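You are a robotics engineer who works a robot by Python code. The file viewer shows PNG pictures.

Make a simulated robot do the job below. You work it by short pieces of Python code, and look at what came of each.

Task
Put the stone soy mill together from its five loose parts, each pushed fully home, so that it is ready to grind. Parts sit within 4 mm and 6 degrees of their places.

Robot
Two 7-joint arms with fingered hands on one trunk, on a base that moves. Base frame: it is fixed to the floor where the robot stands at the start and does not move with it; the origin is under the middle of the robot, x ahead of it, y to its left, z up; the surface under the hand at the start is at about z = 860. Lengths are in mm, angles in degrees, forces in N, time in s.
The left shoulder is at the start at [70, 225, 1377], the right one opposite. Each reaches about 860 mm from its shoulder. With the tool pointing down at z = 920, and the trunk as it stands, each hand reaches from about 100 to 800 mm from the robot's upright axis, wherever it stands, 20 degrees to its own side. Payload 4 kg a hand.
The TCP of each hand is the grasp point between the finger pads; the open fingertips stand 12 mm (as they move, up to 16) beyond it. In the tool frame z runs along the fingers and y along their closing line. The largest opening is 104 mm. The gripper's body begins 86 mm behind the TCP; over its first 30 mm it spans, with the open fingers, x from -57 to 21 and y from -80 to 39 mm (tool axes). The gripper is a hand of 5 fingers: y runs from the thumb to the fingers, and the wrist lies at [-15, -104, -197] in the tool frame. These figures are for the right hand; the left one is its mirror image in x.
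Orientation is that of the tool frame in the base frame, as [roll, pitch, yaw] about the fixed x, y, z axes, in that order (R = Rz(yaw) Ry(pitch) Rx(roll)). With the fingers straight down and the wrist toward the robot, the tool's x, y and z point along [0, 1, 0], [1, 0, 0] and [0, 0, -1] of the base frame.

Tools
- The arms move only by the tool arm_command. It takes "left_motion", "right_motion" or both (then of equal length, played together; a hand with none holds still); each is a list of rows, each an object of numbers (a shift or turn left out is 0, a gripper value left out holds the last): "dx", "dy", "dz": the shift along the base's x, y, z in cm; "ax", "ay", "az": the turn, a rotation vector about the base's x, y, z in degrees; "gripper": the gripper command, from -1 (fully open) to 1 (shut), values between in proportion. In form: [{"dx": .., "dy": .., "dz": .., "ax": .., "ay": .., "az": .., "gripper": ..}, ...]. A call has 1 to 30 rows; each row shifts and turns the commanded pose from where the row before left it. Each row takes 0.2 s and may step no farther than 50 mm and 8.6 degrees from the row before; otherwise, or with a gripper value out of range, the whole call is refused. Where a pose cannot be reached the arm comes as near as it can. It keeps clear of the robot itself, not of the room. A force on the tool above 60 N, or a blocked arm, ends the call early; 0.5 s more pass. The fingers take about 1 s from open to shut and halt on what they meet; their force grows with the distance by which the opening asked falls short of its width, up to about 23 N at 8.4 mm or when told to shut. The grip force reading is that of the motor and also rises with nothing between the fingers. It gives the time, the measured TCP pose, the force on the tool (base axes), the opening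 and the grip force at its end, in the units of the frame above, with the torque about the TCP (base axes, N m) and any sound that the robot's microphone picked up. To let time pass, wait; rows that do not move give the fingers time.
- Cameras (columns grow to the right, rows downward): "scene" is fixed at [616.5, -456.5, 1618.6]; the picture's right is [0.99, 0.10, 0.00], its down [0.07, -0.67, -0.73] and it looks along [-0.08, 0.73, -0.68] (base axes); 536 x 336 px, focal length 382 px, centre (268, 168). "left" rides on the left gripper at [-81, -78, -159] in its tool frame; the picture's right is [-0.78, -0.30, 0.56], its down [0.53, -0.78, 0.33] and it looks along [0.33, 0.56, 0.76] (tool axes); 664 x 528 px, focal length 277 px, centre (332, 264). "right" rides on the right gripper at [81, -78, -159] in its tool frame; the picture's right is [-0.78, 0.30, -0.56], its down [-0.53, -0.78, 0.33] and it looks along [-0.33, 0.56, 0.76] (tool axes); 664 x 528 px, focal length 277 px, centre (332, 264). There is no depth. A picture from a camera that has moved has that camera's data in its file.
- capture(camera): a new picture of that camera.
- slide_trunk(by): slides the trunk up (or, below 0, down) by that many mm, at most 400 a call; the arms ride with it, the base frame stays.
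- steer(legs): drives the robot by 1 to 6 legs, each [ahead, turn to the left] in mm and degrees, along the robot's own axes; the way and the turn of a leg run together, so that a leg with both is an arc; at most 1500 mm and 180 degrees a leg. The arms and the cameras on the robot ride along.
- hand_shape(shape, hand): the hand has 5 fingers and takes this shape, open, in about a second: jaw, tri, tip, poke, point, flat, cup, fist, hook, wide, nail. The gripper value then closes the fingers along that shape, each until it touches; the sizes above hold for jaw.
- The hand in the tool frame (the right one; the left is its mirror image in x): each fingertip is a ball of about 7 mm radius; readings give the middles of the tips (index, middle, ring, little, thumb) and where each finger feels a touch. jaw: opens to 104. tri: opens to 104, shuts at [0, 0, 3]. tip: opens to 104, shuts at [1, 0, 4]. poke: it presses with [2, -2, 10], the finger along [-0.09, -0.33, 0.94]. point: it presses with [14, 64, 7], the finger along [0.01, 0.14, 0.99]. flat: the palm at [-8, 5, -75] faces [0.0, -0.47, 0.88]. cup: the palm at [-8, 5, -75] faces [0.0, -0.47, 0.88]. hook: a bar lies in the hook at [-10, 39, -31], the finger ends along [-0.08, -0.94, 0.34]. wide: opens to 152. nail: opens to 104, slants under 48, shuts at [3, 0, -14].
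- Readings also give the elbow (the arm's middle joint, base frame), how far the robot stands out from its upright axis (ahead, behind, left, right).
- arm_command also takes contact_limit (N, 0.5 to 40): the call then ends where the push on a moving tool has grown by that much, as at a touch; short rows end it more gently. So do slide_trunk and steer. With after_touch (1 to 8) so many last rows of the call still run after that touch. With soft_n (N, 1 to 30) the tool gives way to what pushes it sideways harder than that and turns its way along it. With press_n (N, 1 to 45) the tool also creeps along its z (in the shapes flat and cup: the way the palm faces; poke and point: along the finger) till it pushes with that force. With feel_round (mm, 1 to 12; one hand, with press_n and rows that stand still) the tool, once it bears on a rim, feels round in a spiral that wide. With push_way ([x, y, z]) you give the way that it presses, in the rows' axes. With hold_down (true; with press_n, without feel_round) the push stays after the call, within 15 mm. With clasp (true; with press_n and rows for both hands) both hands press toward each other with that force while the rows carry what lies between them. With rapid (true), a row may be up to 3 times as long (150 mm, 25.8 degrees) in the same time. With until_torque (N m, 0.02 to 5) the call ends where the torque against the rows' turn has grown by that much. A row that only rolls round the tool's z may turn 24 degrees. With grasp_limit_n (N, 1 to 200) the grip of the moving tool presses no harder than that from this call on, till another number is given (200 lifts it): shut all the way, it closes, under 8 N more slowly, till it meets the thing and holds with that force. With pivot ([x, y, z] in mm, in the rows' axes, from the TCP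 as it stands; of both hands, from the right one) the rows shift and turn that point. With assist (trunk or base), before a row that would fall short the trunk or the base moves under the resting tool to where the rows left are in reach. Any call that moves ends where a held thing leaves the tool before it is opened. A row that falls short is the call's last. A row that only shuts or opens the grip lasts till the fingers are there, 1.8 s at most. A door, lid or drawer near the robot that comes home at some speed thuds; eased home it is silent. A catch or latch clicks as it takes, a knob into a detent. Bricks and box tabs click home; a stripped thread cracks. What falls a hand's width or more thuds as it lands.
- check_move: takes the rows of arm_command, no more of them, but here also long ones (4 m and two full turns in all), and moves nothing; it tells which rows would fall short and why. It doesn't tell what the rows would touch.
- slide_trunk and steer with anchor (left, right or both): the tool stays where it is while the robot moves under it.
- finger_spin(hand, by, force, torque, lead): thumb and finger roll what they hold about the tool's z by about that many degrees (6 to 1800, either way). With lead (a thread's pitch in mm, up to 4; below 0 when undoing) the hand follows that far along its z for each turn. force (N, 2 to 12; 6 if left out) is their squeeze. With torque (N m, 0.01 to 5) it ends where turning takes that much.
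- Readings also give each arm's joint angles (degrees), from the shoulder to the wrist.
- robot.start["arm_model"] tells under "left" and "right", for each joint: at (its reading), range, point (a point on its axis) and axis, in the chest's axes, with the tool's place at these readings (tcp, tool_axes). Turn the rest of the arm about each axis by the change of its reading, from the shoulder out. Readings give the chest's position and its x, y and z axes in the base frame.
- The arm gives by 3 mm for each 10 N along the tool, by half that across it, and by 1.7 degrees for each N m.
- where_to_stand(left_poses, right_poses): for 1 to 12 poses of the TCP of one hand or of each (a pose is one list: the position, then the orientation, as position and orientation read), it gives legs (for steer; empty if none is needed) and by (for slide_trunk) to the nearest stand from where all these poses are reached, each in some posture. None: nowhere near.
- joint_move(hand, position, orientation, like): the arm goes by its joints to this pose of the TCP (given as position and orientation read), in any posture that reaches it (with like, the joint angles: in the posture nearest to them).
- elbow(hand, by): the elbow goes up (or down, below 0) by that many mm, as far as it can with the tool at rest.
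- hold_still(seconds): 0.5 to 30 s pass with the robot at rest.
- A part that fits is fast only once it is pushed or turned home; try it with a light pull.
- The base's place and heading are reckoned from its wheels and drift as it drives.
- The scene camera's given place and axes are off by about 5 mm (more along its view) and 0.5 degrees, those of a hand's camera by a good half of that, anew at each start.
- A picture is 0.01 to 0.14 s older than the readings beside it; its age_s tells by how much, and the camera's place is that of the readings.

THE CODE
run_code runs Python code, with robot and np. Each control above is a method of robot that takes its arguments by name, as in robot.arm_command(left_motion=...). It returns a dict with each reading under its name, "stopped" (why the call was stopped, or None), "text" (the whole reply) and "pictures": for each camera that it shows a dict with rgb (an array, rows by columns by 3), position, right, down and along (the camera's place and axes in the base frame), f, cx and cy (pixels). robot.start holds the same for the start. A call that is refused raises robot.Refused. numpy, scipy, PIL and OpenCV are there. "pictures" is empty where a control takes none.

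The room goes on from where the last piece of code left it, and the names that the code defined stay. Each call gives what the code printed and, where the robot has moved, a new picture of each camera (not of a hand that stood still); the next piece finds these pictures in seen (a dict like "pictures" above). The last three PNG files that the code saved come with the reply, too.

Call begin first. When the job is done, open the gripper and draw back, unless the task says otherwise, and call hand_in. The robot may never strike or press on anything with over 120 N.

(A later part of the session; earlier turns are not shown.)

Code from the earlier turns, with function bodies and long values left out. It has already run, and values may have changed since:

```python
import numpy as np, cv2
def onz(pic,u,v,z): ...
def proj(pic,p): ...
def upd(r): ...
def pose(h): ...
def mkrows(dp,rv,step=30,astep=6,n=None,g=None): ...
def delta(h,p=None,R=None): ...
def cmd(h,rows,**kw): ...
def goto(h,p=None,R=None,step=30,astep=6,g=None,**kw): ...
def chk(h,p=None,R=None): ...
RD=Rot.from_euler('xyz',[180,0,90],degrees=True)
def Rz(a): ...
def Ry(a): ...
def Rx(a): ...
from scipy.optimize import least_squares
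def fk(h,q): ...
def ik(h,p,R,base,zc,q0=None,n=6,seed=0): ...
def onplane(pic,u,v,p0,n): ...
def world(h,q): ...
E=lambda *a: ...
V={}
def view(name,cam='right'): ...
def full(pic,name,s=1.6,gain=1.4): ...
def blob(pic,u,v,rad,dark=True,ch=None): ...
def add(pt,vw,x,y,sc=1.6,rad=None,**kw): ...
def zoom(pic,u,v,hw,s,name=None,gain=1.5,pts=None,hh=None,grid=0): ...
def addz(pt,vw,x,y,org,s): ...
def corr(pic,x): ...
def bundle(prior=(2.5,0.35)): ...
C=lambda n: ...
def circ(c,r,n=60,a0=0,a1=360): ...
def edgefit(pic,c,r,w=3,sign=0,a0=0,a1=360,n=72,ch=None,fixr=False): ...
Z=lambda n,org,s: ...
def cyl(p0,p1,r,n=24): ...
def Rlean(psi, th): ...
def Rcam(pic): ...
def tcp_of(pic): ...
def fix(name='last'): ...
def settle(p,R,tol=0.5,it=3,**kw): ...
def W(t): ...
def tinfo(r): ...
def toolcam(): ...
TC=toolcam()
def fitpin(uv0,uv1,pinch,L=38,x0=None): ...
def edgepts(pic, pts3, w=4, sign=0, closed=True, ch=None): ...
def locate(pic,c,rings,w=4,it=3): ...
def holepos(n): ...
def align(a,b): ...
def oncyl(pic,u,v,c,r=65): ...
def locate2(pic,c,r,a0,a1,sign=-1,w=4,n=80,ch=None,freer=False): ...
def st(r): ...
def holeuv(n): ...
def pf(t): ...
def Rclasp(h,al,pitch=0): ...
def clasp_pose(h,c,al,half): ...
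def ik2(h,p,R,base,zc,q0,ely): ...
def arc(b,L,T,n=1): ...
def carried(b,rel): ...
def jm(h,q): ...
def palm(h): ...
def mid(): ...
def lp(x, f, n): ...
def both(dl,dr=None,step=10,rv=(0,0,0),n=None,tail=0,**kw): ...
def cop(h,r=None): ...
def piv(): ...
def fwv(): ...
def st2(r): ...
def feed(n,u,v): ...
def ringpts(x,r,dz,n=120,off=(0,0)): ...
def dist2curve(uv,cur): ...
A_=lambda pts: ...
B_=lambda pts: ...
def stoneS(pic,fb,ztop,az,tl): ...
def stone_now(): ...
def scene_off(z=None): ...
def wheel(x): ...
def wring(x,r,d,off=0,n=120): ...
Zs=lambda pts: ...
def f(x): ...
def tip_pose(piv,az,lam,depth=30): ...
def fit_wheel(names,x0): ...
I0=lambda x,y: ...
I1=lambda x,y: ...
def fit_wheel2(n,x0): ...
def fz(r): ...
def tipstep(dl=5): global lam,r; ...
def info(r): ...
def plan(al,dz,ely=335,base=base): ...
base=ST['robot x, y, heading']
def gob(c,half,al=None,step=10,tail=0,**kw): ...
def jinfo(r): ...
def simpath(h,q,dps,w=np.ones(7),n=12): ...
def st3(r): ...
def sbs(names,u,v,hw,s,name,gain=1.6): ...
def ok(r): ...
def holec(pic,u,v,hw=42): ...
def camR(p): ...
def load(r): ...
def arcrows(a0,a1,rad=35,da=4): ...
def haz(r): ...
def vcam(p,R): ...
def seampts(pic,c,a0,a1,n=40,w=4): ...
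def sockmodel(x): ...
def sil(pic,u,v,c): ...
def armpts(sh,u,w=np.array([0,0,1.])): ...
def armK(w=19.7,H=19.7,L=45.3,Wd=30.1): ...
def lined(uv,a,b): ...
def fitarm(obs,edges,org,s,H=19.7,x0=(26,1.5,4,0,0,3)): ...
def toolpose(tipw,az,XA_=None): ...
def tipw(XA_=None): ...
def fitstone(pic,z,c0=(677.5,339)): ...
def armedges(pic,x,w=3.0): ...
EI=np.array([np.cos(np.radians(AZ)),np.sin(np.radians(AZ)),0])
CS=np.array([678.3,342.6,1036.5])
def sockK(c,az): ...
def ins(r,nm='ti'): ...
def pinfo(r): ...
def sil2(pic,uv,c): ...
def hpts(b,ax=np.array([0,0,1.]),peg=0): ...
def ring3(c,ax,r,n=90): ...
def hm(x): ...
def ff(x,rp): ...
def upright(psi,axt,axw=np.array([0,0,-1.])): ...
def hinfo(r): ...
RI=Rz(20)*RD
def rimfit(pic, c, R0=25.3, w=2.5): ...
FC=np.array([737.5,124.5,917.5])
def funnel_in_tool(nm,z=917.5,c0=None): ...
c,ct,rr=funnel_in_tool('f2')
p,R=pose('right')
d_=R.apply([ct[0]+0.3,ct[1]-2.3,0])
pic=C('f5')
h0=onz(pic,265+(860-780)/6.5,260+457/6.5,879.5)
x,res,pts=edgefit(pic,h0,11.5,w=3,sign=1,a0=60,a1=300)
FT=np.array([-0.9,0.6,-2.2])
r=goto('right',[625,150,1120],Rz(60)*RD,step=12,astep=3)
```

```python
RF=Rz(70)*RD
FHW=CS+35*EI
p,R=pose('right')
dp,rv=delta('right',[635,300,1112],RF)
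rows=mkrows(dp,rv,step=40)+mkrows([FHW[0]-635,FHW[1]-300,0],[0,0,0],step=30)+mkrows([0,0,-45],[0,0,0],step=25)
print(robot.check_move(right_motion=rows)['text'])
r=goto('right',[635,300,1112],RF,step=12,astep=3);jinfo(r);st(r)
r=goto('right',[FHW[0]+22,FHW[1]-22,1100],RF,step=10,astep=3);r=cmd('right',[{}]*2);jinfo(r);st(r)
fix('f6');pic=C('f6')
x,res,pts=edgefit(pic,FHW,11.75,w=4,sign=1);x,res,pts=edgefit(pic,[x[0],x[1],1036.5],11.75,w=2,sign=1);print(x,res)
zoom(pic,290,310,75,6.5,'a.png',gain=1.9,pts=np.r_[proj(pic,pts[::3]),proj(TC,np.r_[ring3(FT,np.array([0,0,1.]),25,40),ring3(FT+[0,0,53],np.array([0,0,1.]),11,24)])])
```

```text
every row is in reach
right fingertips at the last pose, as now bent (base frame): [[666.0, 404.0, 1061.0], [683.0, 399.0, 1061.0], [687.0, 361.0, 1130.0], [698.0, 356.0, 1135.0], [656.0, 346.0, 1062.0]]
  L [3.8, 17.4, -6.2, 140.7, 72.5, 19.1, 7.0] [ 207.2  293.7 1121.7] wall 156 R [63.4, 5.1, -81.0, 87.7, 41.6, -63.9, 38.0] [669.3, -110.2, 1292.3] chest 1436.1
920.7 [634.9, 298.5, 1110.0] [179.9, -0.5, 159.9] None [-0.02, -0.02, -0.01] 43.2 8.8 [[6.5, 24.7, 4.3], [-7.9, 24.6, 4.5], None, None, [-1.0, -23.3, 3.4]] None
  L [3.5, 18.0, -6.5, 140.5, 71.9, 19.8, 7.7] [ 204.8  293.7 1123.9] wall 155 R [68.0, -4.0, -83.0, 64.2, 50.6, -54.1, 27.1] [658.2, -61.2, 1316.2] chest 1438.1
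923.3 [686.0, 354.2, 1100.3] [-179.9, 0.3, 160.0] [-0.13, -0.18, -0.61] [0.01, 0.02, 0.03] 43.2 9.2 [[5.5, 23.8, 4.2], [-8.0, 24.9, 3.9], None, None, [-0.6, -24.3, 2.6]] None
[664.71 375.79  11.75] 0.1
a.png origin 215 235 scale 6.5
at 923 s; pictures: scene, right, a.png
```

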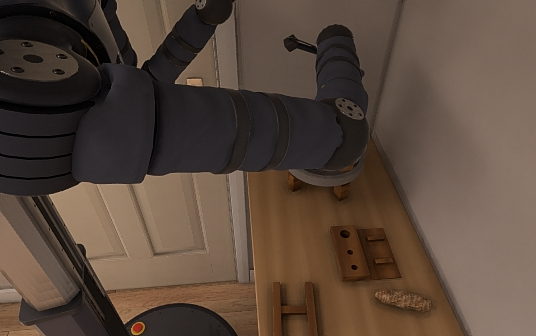

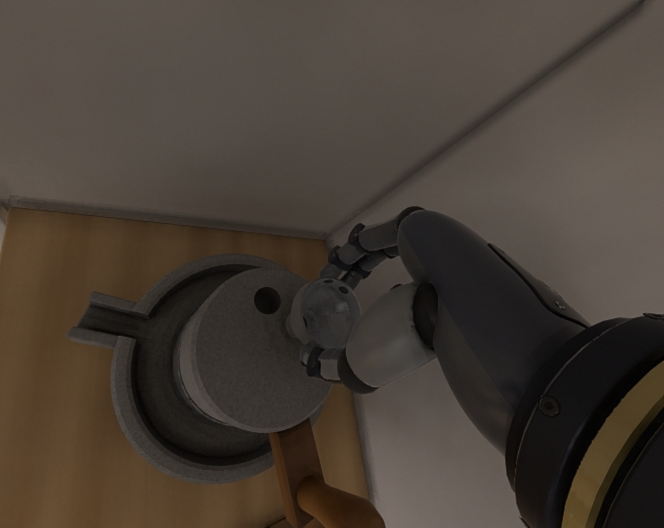

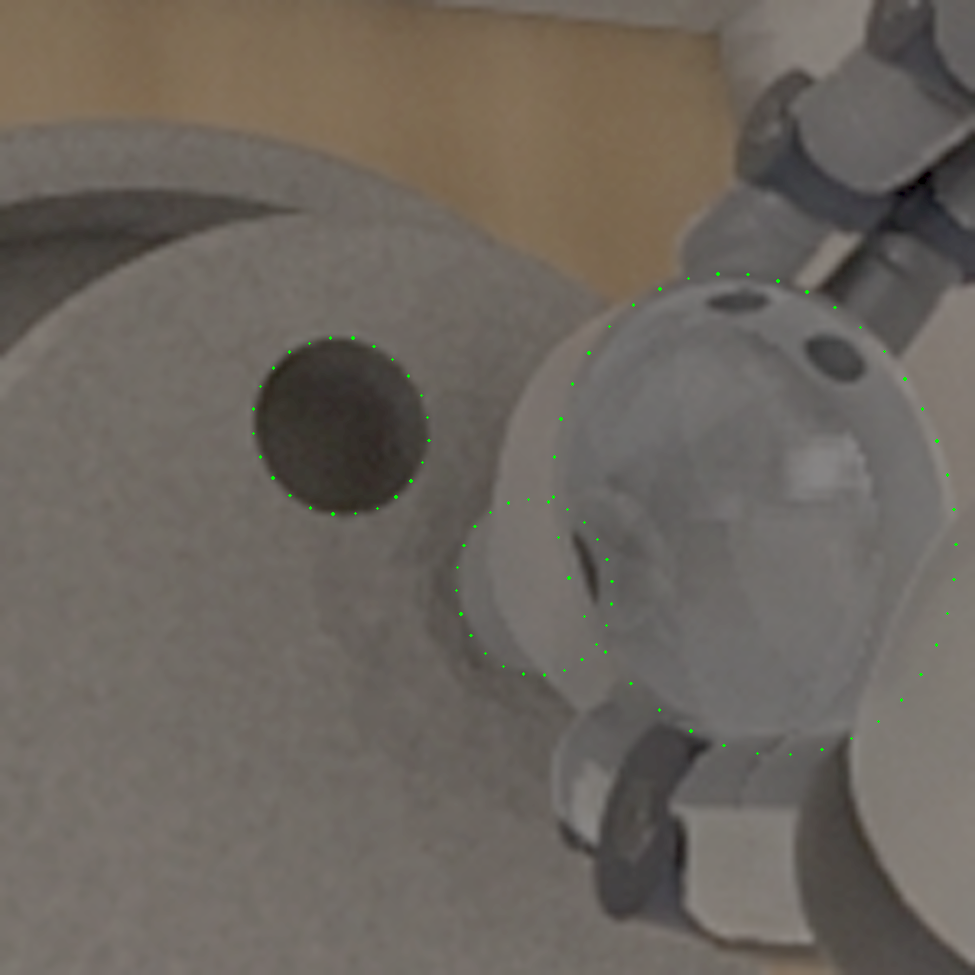

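```python
STEM=np.array([-1.2,0.7,50.8]);FHW=np.array([x[0],x[1],1036.5])
d_=FHW+[0,0,5]-W(STEM);print(d_)
r=cmd('right',mkrows([d_[0],d_[1],0],[0,0,0],n=5)+mkrows([0,0,d_[2]],[0,0,0],n=2)+[{}]*3);st(r);jinfo(r)
fix('f7');print(W(STEM)-FHW)
zoom(V['f7'],295,325,30,16,'a.png',gain=2.0,pts=proj(TC,np.r_[ring3(STEM+[0,0,5],np.array([0,0,1.]),11.75,30)]))
```

```text
[-23.45137341  19.88736839  -7.48418952]
925.4 [661.9, 374.9, 1093.1] [-179.9, 0.3, 160.0] [-0.05, 0.16, -0.34] [-0.01, 0.04, 0.01] 43.2 9.3 [[6.4, 23.8, 4.2], [-8.6, 25.2, 4.5], None, None, [-0.5, -25.0, 2.8]] None
  L [3.8, 17.4, -6.2, 140.7, 72.5, 19.1, 7.0] [ 208.6  293.1 1122.2] wall 157 R [68.0, -8.2, -84.7, 61.4, 49.4, -53.6, 29.8] [642.2, -36.3, 1310.6] chest 1436.5
[-1.89402272 -2.23960447  6.47280118]
a.png origin 265 295 scale 16
at 925 s; pictures: scene, right, a.png
```

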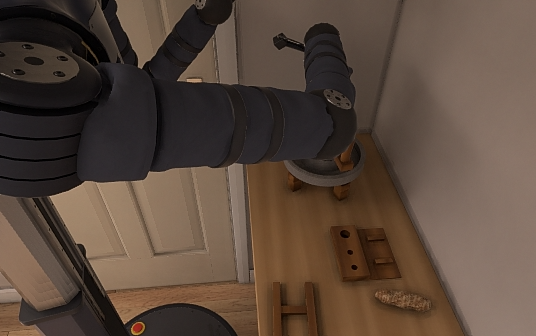

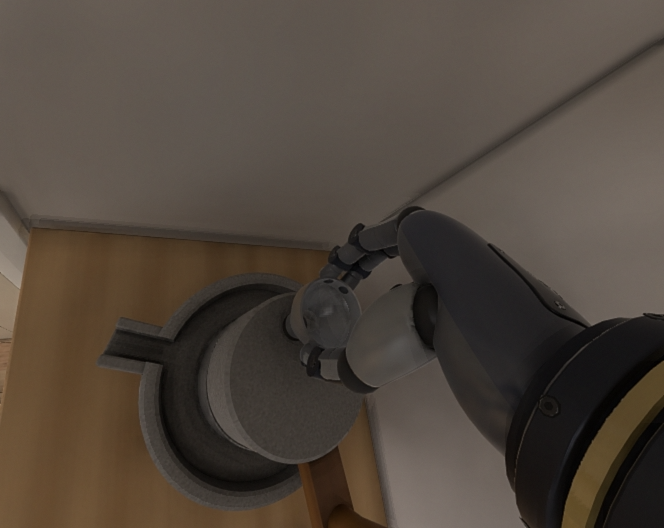

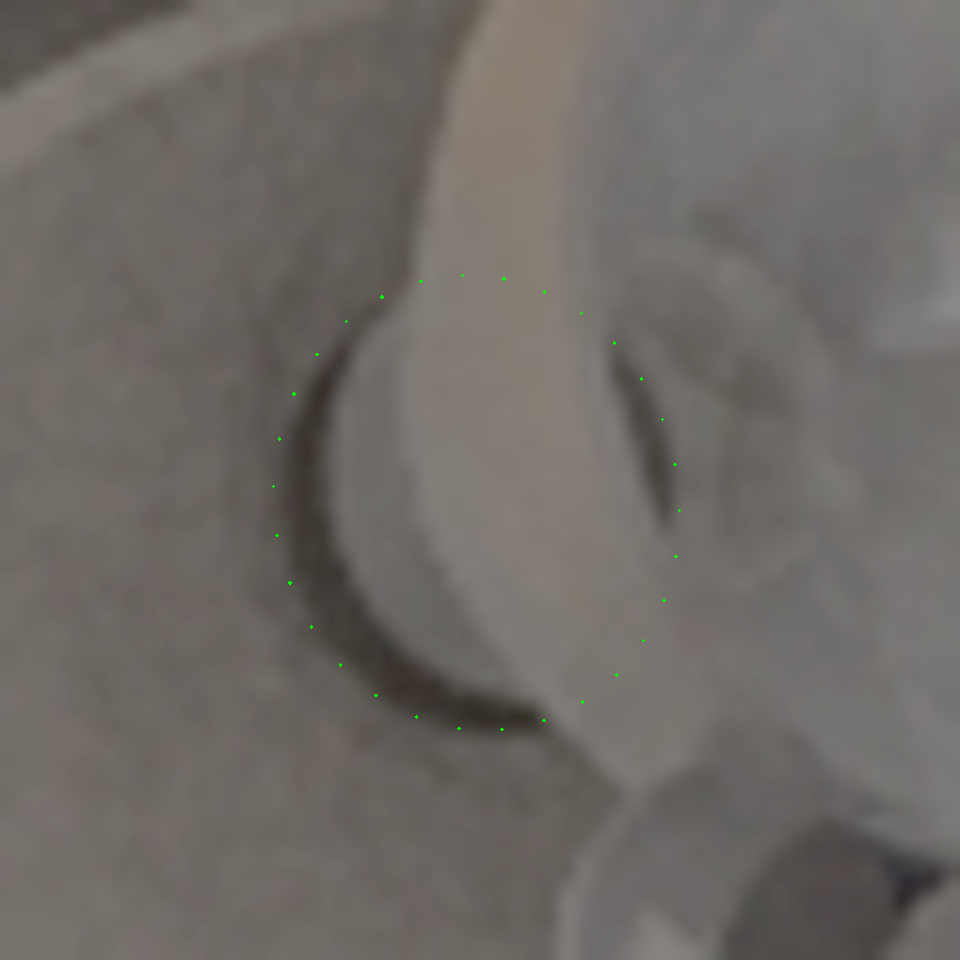

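```python
def finfo(r):
    fix('ff');F=np.array(r['right_mean force']);print((W(STEM)-FHW).round(1),'F',F,r['right_ft_torque'],r['right_finger_gap'],r['right_finger_force'],r['stopped'])
r=cmd('right',mkrows(RF.apply([-0.7,0,0])+[0,0,-2],[0,0,0],n=2)+[{}]*3);finfo(r)
for i in range(16):
    r=cmd('right',mkrows([0,0,-2],[0,0,0],n=2)+[{}]*3);finfo(r)
    if r['right_mean force'][2]>2.0 or r['stopped']:break
zoom(V['ff'],315,320,45,11,'a.png',gain=1.9,pts=proj(TC,np.r_[ring3(FT,np.array([0,0,1.]),25,40)]));jinfo(r)
```

```text
[-1.5 -0.6  3.9] F [-0.09  0.09 -0.83] [-0.01, 0.02, -0.03] 43.9 9.1 None
[ 0.2 -1.   1.5] F [ 0.35 -0.05 -0.46] [-0.04, 0.0, 0.0] 43.8 8.7 None
[-0.3 -1.2 -0.4] F [-0.19  0.38 -0.31] [-0.03, 0.02, -0.04] 43.8 8.4 None
[ 0.4 -1.8 -2.2] F [ 0.09  0.07 -0.37] [-0.01, -0.03, 0.04] 43.8 8.8 None
[ 0.6  0.1 -5.3] F [-0.03  0.07 -0.8 ] [0.0, 0.02, 0.02] 43.8 9.2 None
[ 0.7 -2.4 -7. ] F [-0.26  0.22 -0.5 ] [-0.01, 0.04, 0.0] 43.9 8.9 None
[ 0.3 -0.9 -9.5] F [ 0.01  0.11 -1.06] [-0.03, -0.02, -0.02] 43.9 8.8 None
[ 0.6  0.1 -8.9] F [ 0.12  0.24 -0.81] [0.04, 0.01, -0.01] 43.6 8.9 None
[  0.   -1.1 -12. ] F [-0.26  0.25 -0.79] [0.0, 0.01, -0.01] 43.5 9.2 None
[ -0.3  -2.2 -15. ] F [ 0.04  0.18 -0.84] [0.01, -0.02, -0.02] 43.5 8.7 None
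[ -0.1  -1.5 -17. ] F [-0.34  0.73  1.  ] [0.06, -0.05, -0.01] 43.5 9.8 None
[  0.9  -1.  -16.3] F [0.75 0.19 4.16] [0.05, 0.0, -0.05] 43.5 8.9 None
a.png origin 270 275 scale 11
  L [3.8, 17.4, -6.2, 140.7, 72.5, 19.2, 7.0] [ 208.1  291.5 1118.4] wall 158 R [65.8, -8.8, -85.4, 58.9, 47.9, -51.1, 29.1] [633.6, -34.4, 1302.9] chest 1436.5
at 939 s; pictures: scene, right, a.png
```

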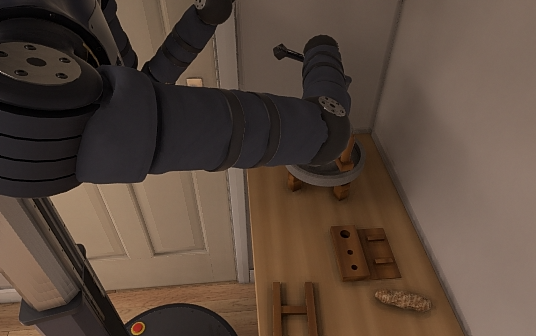

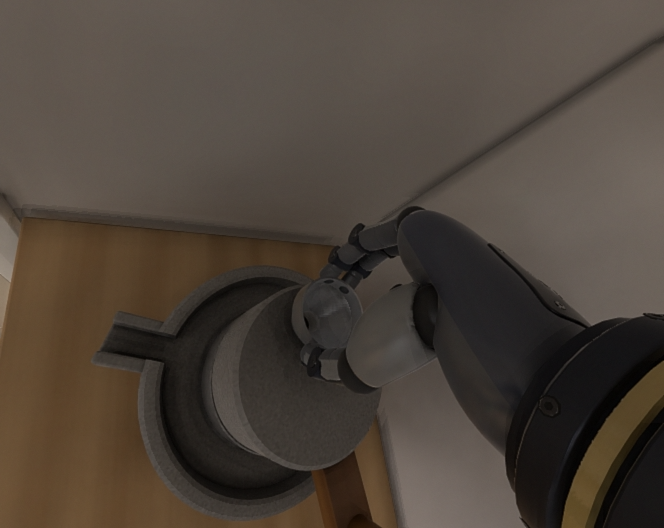

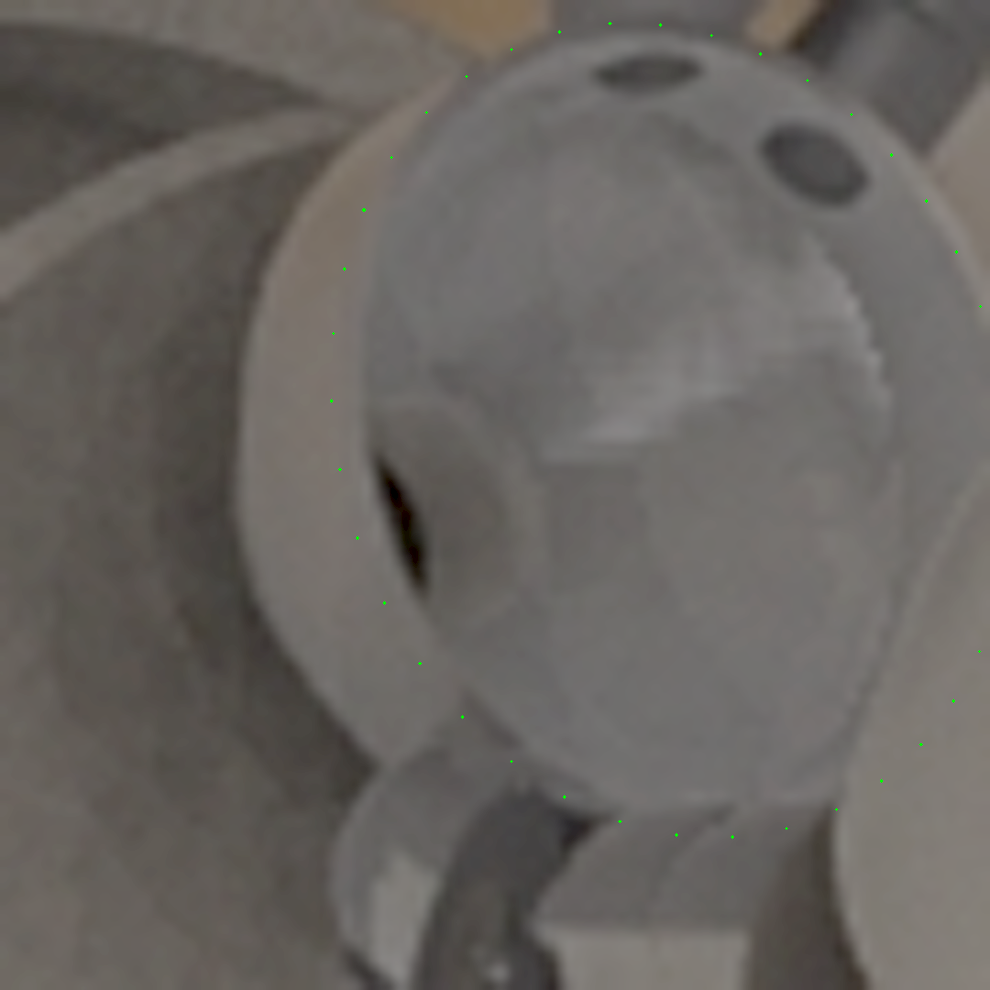

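```python
r=cmd('right',mkrows([0,0,-1.5],[0,0,0],n=2)+[{}]*3);finfo(r)
r=cmd('right',mkrows([0,0,3.5],[0,0,0],n=2)+[{}]*3);finfo(r)
r=cmd('right',[{'gripper':0.0},{},{}]);st(r)
r=cmd('right',[{'gripper':-0.35},{},{}]);st(r)
r=cmd('right',mkrows([0,0,50],[0,0,0],n=7)+[{}]);st(r)
r=goto('right',[650,290,1130],Rz(60)*RD,step=12,astep=3);jinfo(r)
view('e1');full(V['e1'],'a.png')
r=goto('right',[600,130,1130],Rz(55)*RD,step=15,astep=3)
r=goto('right',[660,130,1050],Rz(62)*RD*Rx(-30),step=15,astep=4);jinfo(r)
view('e2');zoom(V['e2'],230,200,150,3.4,'b.png',gain=1.8)
```

```text
[  1.1  -0.9 -16.5] F [ 0.21 -0.05  5.51] [-0.03, -0.02, 0.0] 43.6 9.0 None
[ -0.1  -3.5 -16.4] F [ 0.11  0.81 -0.12] [0.01, 0.01, 0.02] 43.8 9.0 None
942.8 [663.9, 372.4, 1071.1] [-179.9, 0.1, 159.9] [-0.23, 0.2, 0.07] [-0.02, -0.02, 0.0] 52.2 0.0 None None
944.0 [663.8, 372.4, 1071.1] [-179.9, 0.1, 159.9] [-0.06, 0.11, -0.03] [0.05, 0.0, 0.03] 68.3 0.0 None None
945.7 [664.6, 374.4, 1119.3] [180.0, 0.1, 159.9] None [-0.06, -0.02, 0.02] 68.3 0.0 None None
  L [3.5, 18.0, -6.5, 140.5, 71.8, 19.9, 7.8] [ 204.8  292.9 1126.7] wall 156 R [71.6, 6.4, -88.0, 90.5, 42.3, -66.1, 54.4] [690.0, -109.6, 1337.2] chest 1437.4
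  L [3.5, 18.0, -6.5, 140.5, 71.9, 19.9, 7.7] [ 206.   292.5 1123.2] wall 157 R [44.7, 41.4, -92.4, 115.0, -25.1, -41.3, 83.5] [644.9, -330.9, 1251.5] chest 1436.6
b.png origin 80 50 scale 3.4
at 953 s; pictures: scene, right, a.png, b.png
```

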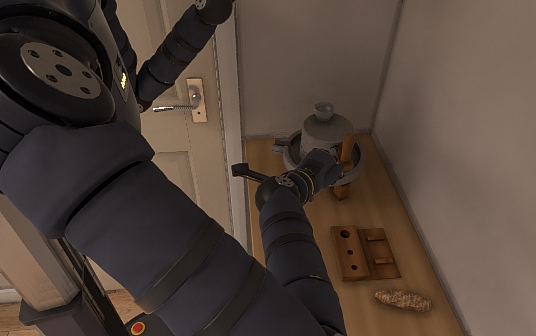

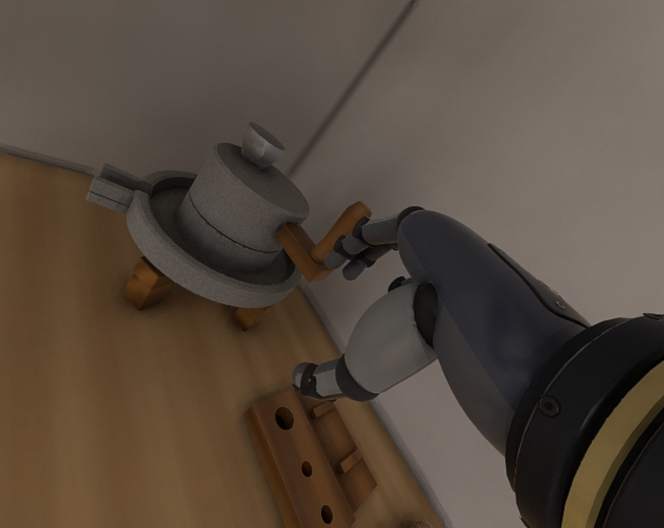

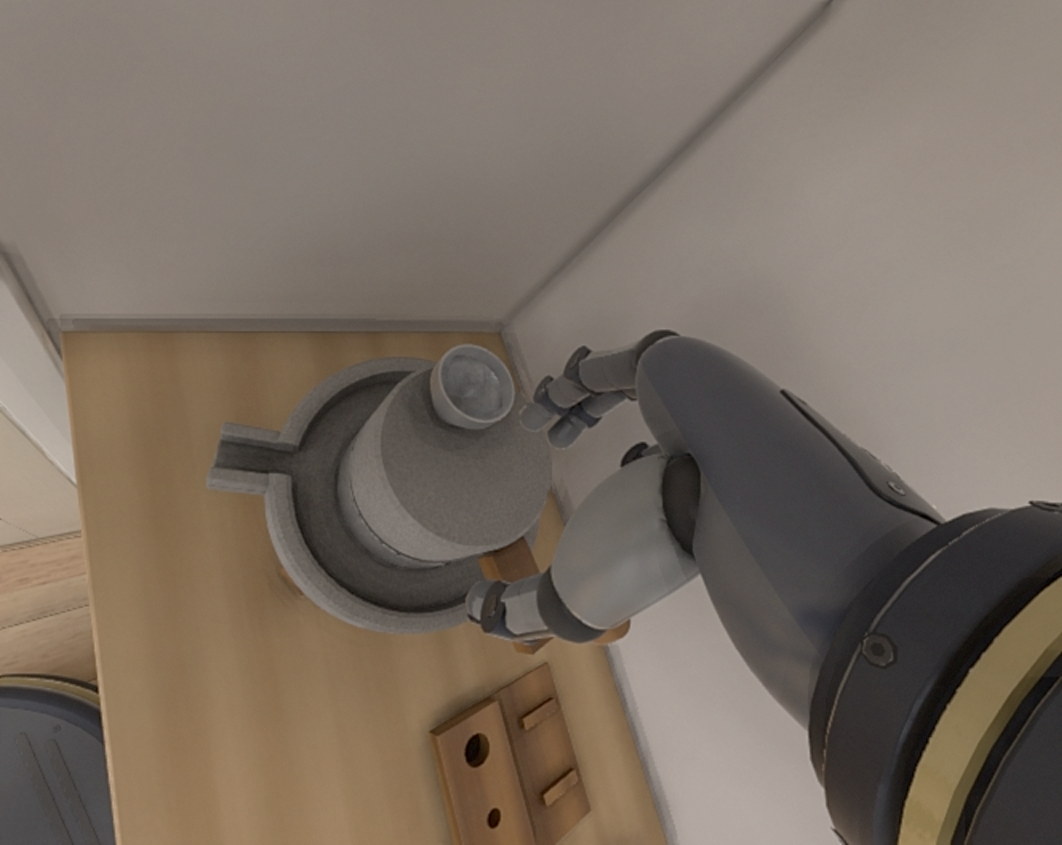

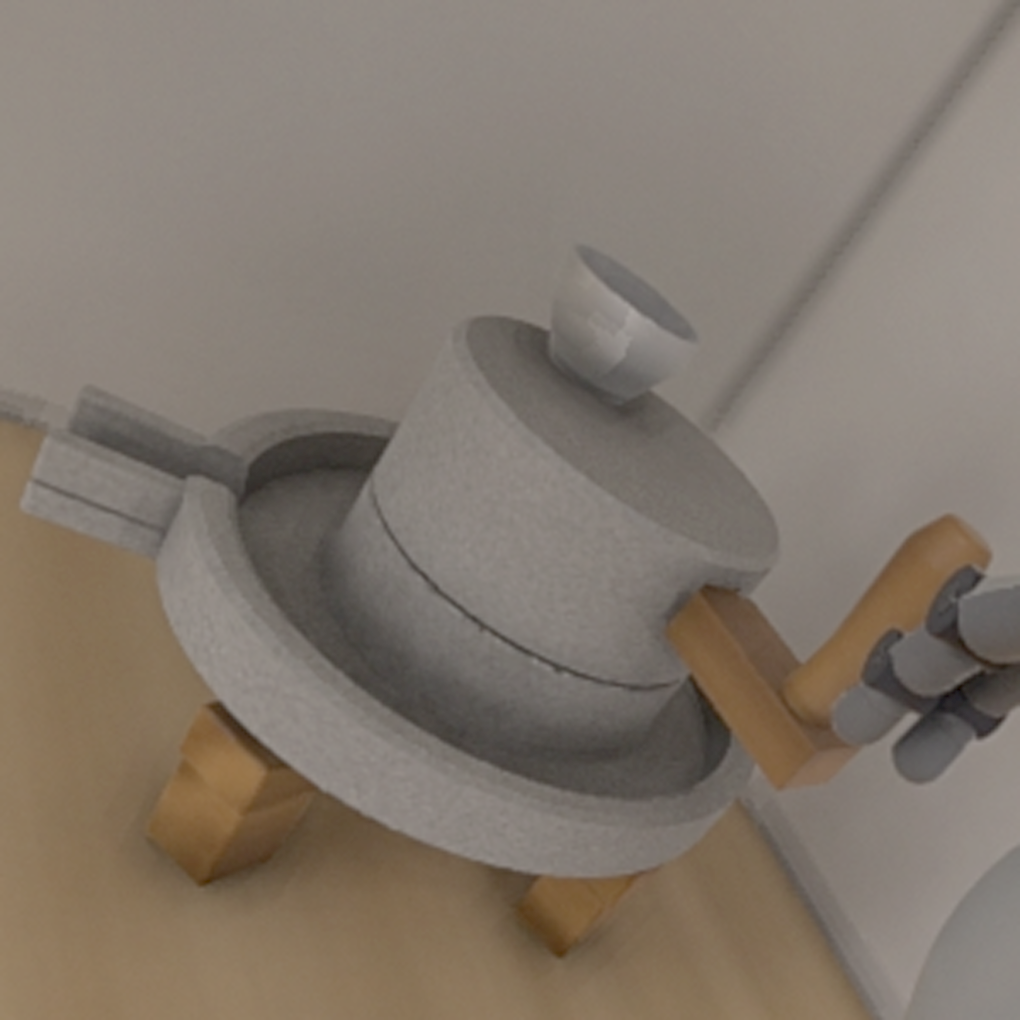

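```python
r=goto('right',[660,-20,1030],Rz(30)*RD,step=15,astep=4)
r=upd(robot.hand_shape(shape='jaw',hand='right'));r=upd(robot.hand_shape(shape='poke',hand='right'))
r=goto('right',[680,-130,960],Rz(20)*RD,step=15,astep=4);r=cmd('right',[{}]*2);jinfo(r);print(r['right_fingertips'])
fix('b1');pic=C('b1');u,v=proj(pic,[628,-72,875]);zoom(pic,u,v,120,4,'a.png',gain=1.7)
zoom(V['sc0'],295,270,66,7,'b.png',gain=1.6)
```

```text
L [3.9, 17.2, -6.1, 140.7, 72.7, 18.8, 6.7] [ 211.1  291.5 1121.3] wall 159 R [38.2, 65.3, -94.1, 123.2, -2.7, -60.1, 96.3] [599.5, -450.8, 1312.3] chest 1434.7
[[1.7, 0.6, 3.5], [-9.5, -2.8, -47.4], [-24.1, -6.9, -55.1], [-38.0, -8.5, -61.4], [5.3, -3.0, -40.5]]
a.png origin 67 200 scale 4
b.png origin 229 204 scale 7
at 961 s; pictures: scene, right, a.png, b.png
```

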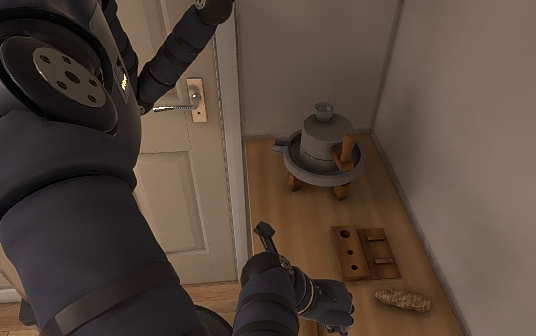

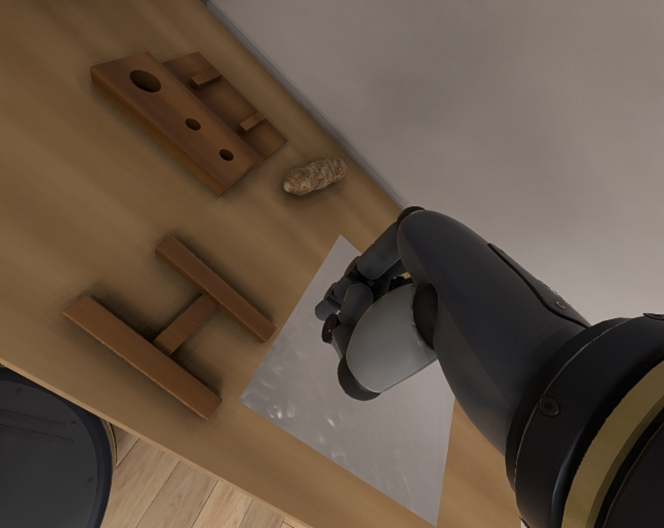

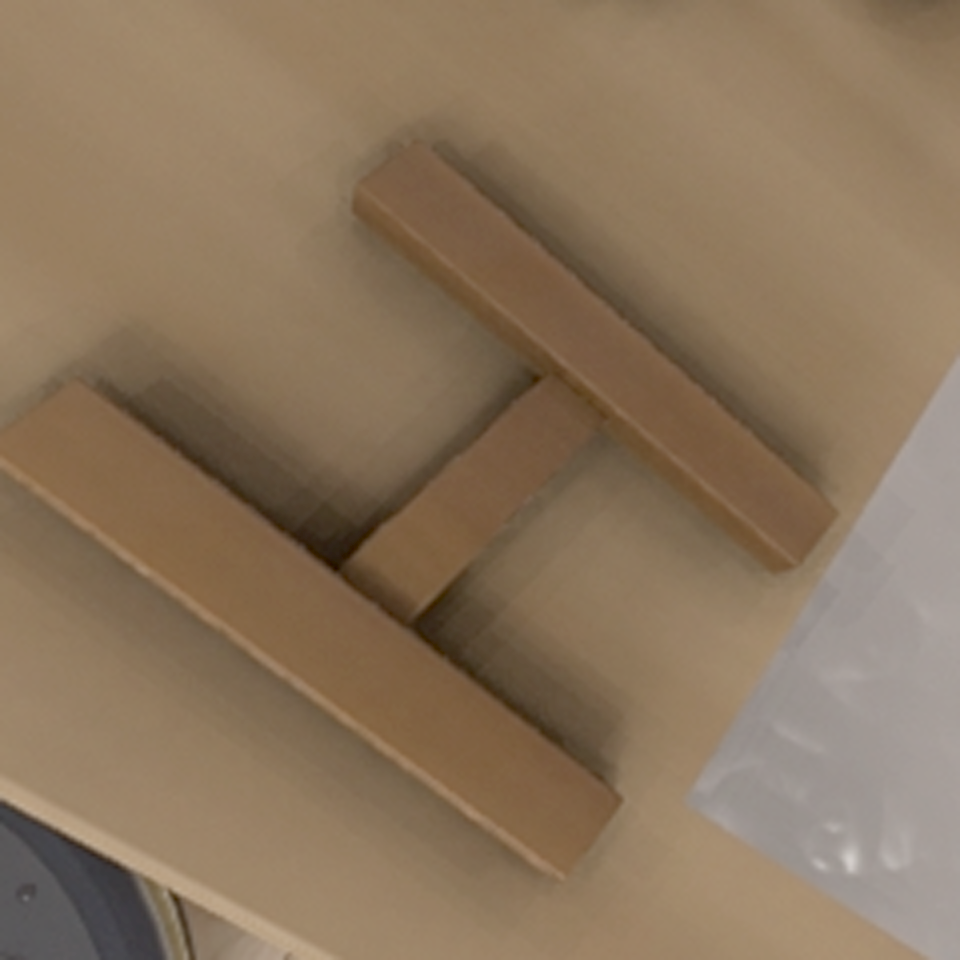

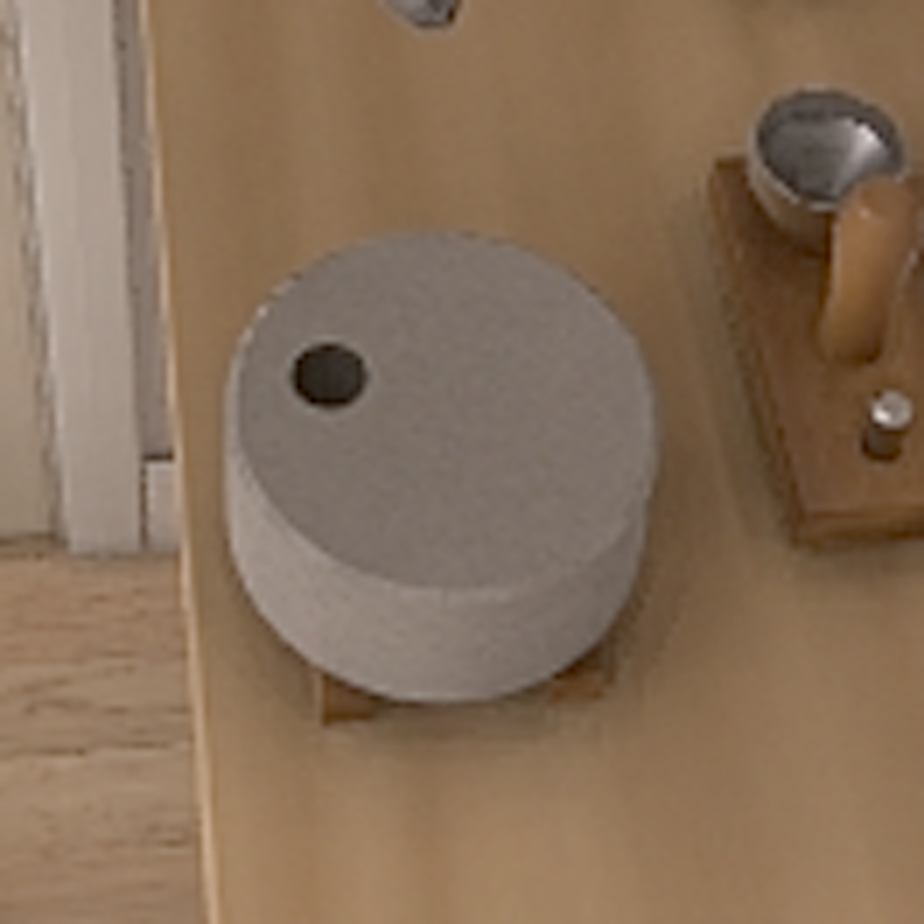

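```python
s0=V['sc0'];pic=C('b1');org=np.array([67,200])
e1=onz(s0,229+347/7,204+722/7,860);e2=onz(s0,229+577/7,204+699/7,860)
offs=onz(pic,226,154.5,879.5)-onz(s0,354.6,267.4,879.5);print(e1,e2,offs)
n1=onz(pic,*(np.array([591,838])/4+org),875);n2=onz(pic,*(np.array([818,540])/4+org),875);f2=onz(pic,*(np.array([387,166])/4+org),875)
print(n1,n2,f2)
mv=(e1+e2)/2+offs-(n1+n2)/2;mv[2]=0;print('move',mv,np.degrees(np.arctan2(*(e2-e1)[[1,0]])),np.degrees(np.arctan2(*(n2-n1)[[1,0]])))
UB=(f2-n2)/np.linalg.norm(f2-n2);CB=(n1+n2)/2+UB*np.linalg.norm(f2-n2)/2;print(CB,UB)
RI=Rz(12)*RD;tipc=np.array([1.8,0.3,3.5])
st0=CB-26*UB;st0[2]=890
r=goto('right',st0-RI.apply(tipc)+[0,0,20],RI,step=15);r=goto('right',st0-RI.apply(tipc),RI,step=10)
r=cmd('right',mkrows([0,0,-24],[0,0,0],n=16),contact_limit=2);st(r);fix();print(W(r['right_fingertips'][0]))
```

```text
[597.857117   -64.99212187 860.        ] [666.33083638 -50.44115114 860.        ] [-3.83928438  0.28672153  0.        ]
[ 600.77954076 -135.93628748  875.        ] [ 669.75899752 -127.25417634  875.        ] [654.00148886 -10.21990244 875.        ]
move [-7.01457683 74.16531693  0.        ] 11.99714377935475 7.173819175409631
[627.39051481 -73.07809496 875.        ] [-0.13343609  0.99105742  0.        ]
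967.3 [630.4, -99.8, 871.6] [-179.9, 0.1, 101.9] None [0.0, 0.01, 0.01] 0.3 0.1 None stopped in row 16 (right hand): the force on the tool changed by as much as was asked; the commanded pose now lies on the row's line, as far along as the tool got
[628.63198871 -97.98588009 867.88174149]
at 967 s; pictures: scene, right
```

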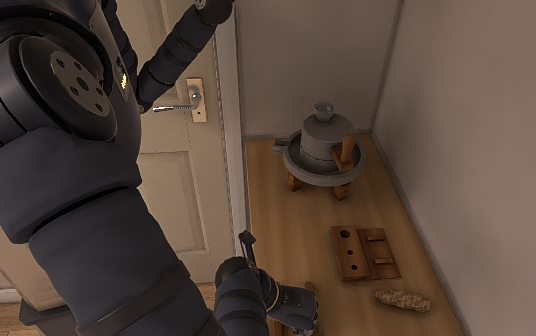

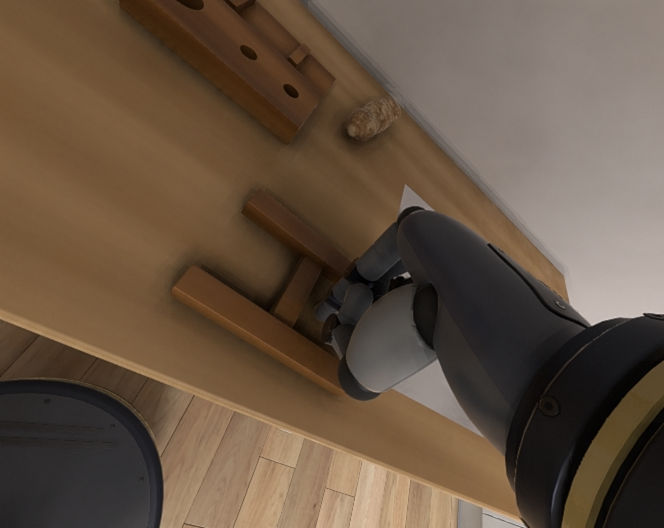

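```python
dm=mv/np.linalg.norm(mv)
r=cmd('right',mkrows([1.5,0,1.2],[0,0,0],n=1)+mkrows(dm*45,[0,0,0],n=12)+[{}]*2);st(r)
fix('b2');zoom(V['b2'],280,290,130,3.6,'a.png',gain=1.7)
```

```text
970.4 [628.8, -54.7, 872.1] [-179.9, 0.1, 101.9] [0.08, -0.46, -0.01] [0.0, 0.03, 0.0] 0.3 0.0 None None
a.png origin 150 160 scale 3.6
at 970 s; pictures: scene, right, a.png
```

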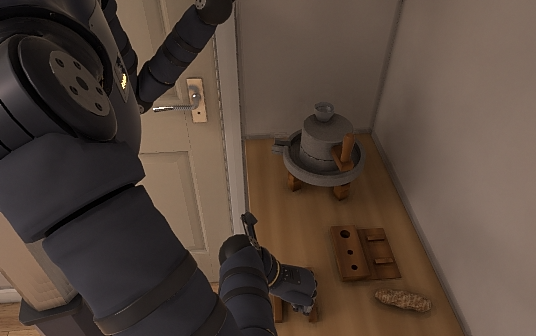

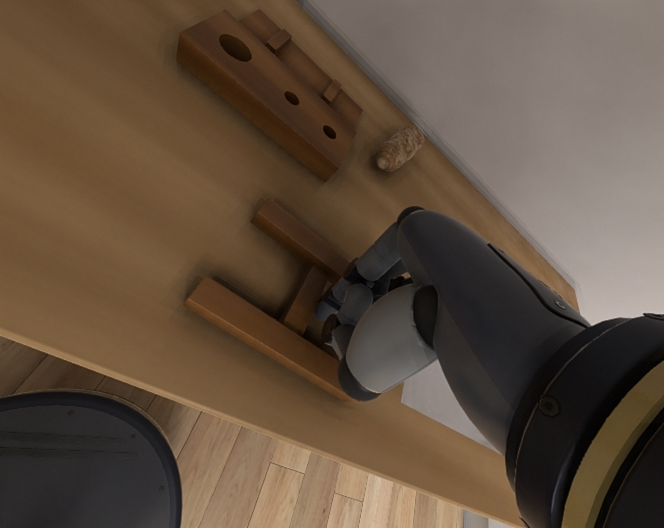

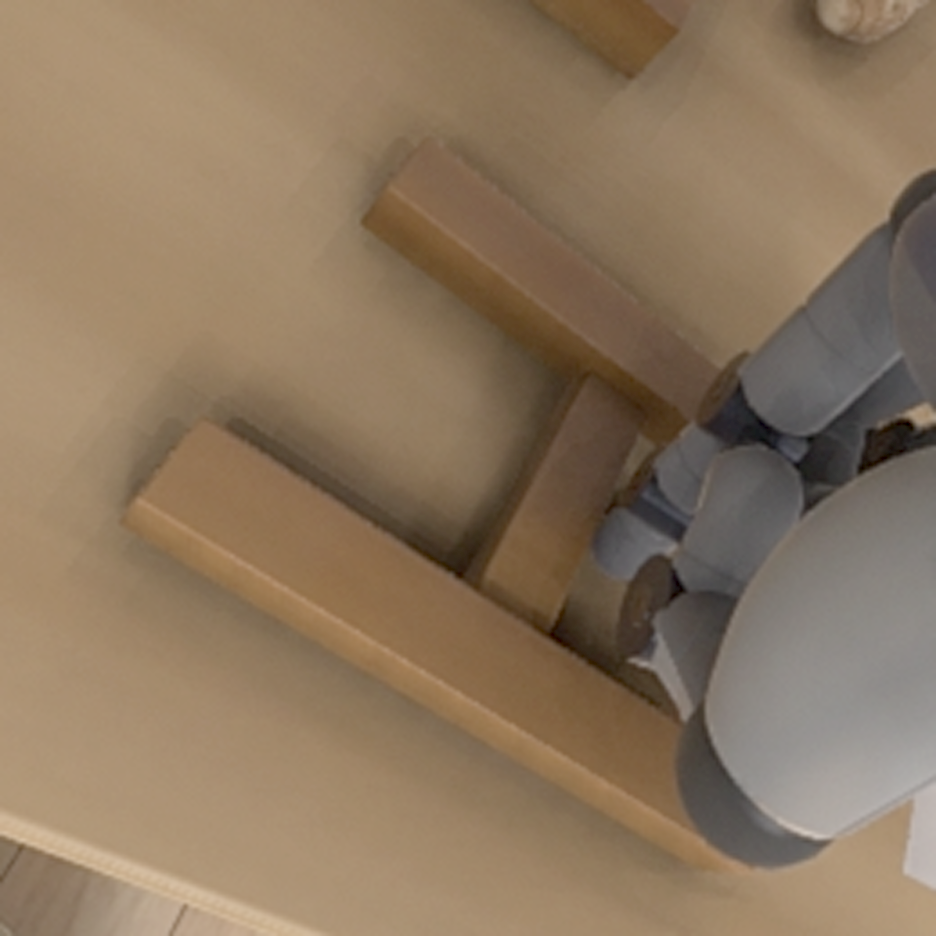

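```python
pic=C('b2');g2=onz(pic,150+408/3.6,160+163/3.6,875);g1=onz(pic,150+172/3.6,160+460/3.6,875);print(g2,g2-f2,np.degrees(np.arctan2(*(g2-g1)[[1,0]])))
rest=np.linalg.norm(mv)-(g2-f2)@dm;print(rest)
r=cmd('right',mkrows(dm*rest+np.array([-1.5,0,0]),[0,0,0],n=12)+[{}]*2);st(r)
r=cmd('right',mkrows(-dm*5,[0,0,0],n=2)+mkrows([0,0,40],[0,0,0],n=4))
r=goto('right',[690,-60,1000],Rz(20)*RD,step=20);r=cmd('right',[{}]*2)
fix('b3');pic=C('b3')
zoom(pic,230,300,150,3.2,'a.png',gain=1.7,pts=proj(pic,np.array([e1+offs+[0,0,15],e2+offs+[0,0,15]])))
```

```text
[651.00795681  26.88537929 875.        ] [-2.99353205 37.10528172  0.        ] 8.076319828058278
37.274001957495166
973.3 [622.7, -18.1, 873.5] [-179.9, 0.1, 101.9] [0.0, 0.03, 0.24] [-0.01, 0.02, -0.04] 0.3 0.1 None None
a.png origin 80 150 scale 3.2
at 977 s; pictures: scene, right, a.png
```

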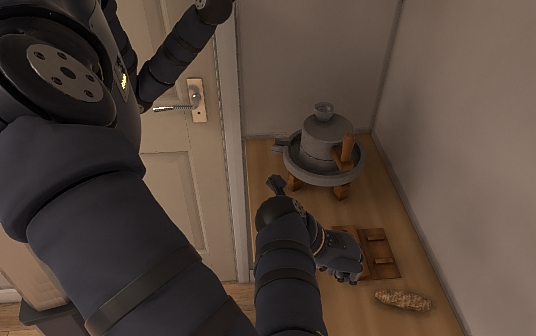

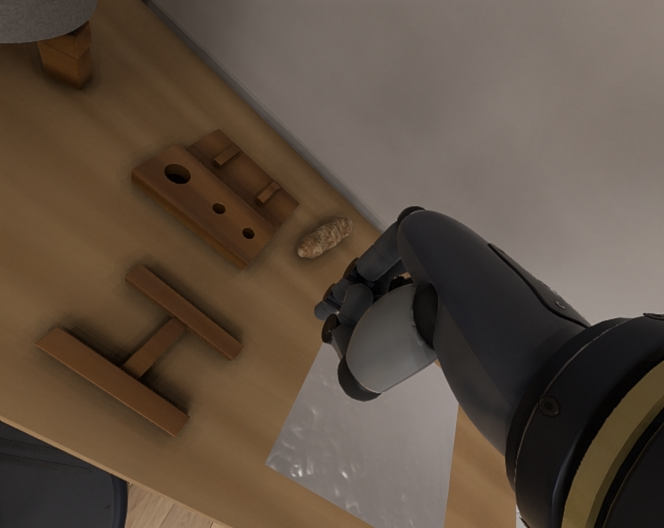

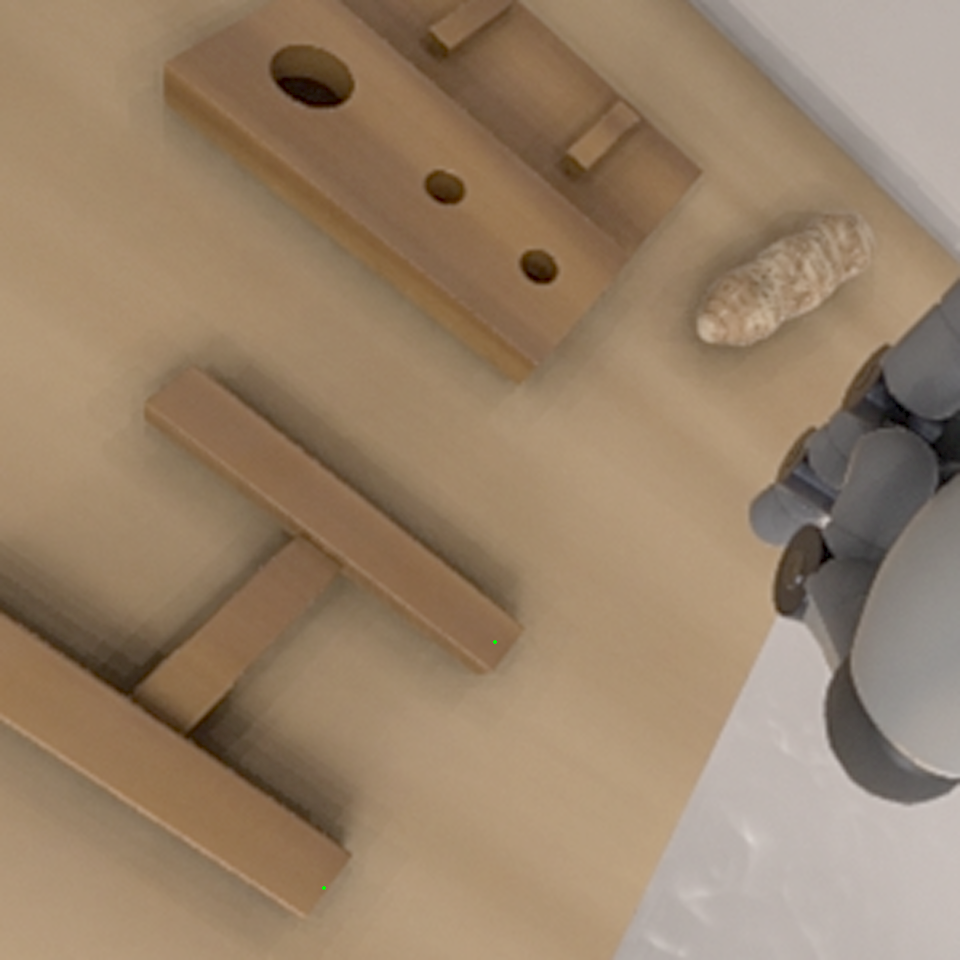

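```python
r=goto('right',[790,120,1030],Rz(58)*RD*Rx(-22),step=15,astep=4);r=cmd('right',[{}]*2);jinfo(r)
fix('z1');zoom(V['z1'],170,150,150,3.4,'a.png',gain=1.8)
r=goto('right',[600,120,1060],Rz(50)*RD*Rx(-22),step=15,astep=4)
r=goto('right',[590,235,1075],Rz(25)*RD*Rx(-30),step=15,astep=4);r=cmd('right',[{}]*2);jinfo(r)
fix('z2');zoom(V['z2'],230,230,150,3.4,'b.png',gain=1.8)
```

```text
L [3.7, 17.6, -6.3, 140.6, 72.3, 19.4, 7.3] [ 207.   296.1 1124.4] wall 153 R [54.3, 40.8, -89.5, 96.7, 2.0, -27.6, 69.2] [671.5, -317.8, 1282.1] chest 1435.8
a.png origin 20 0 scale 3.4
  L [3.8, 17.5, -6.2, 140.6, 72.4, 19.2, 7.1] [ 204.4  291.7 1121.4] wall 157 R [32.5, 1.4, -86.6, 100.6, -34.2, -95.1, 81.7] [552.0, -138.8, 1154.8] chest 1435.9
b.png origin 80 80 scale 3.4
at 987 s; pictures: scene, right, a.png, b.png
```

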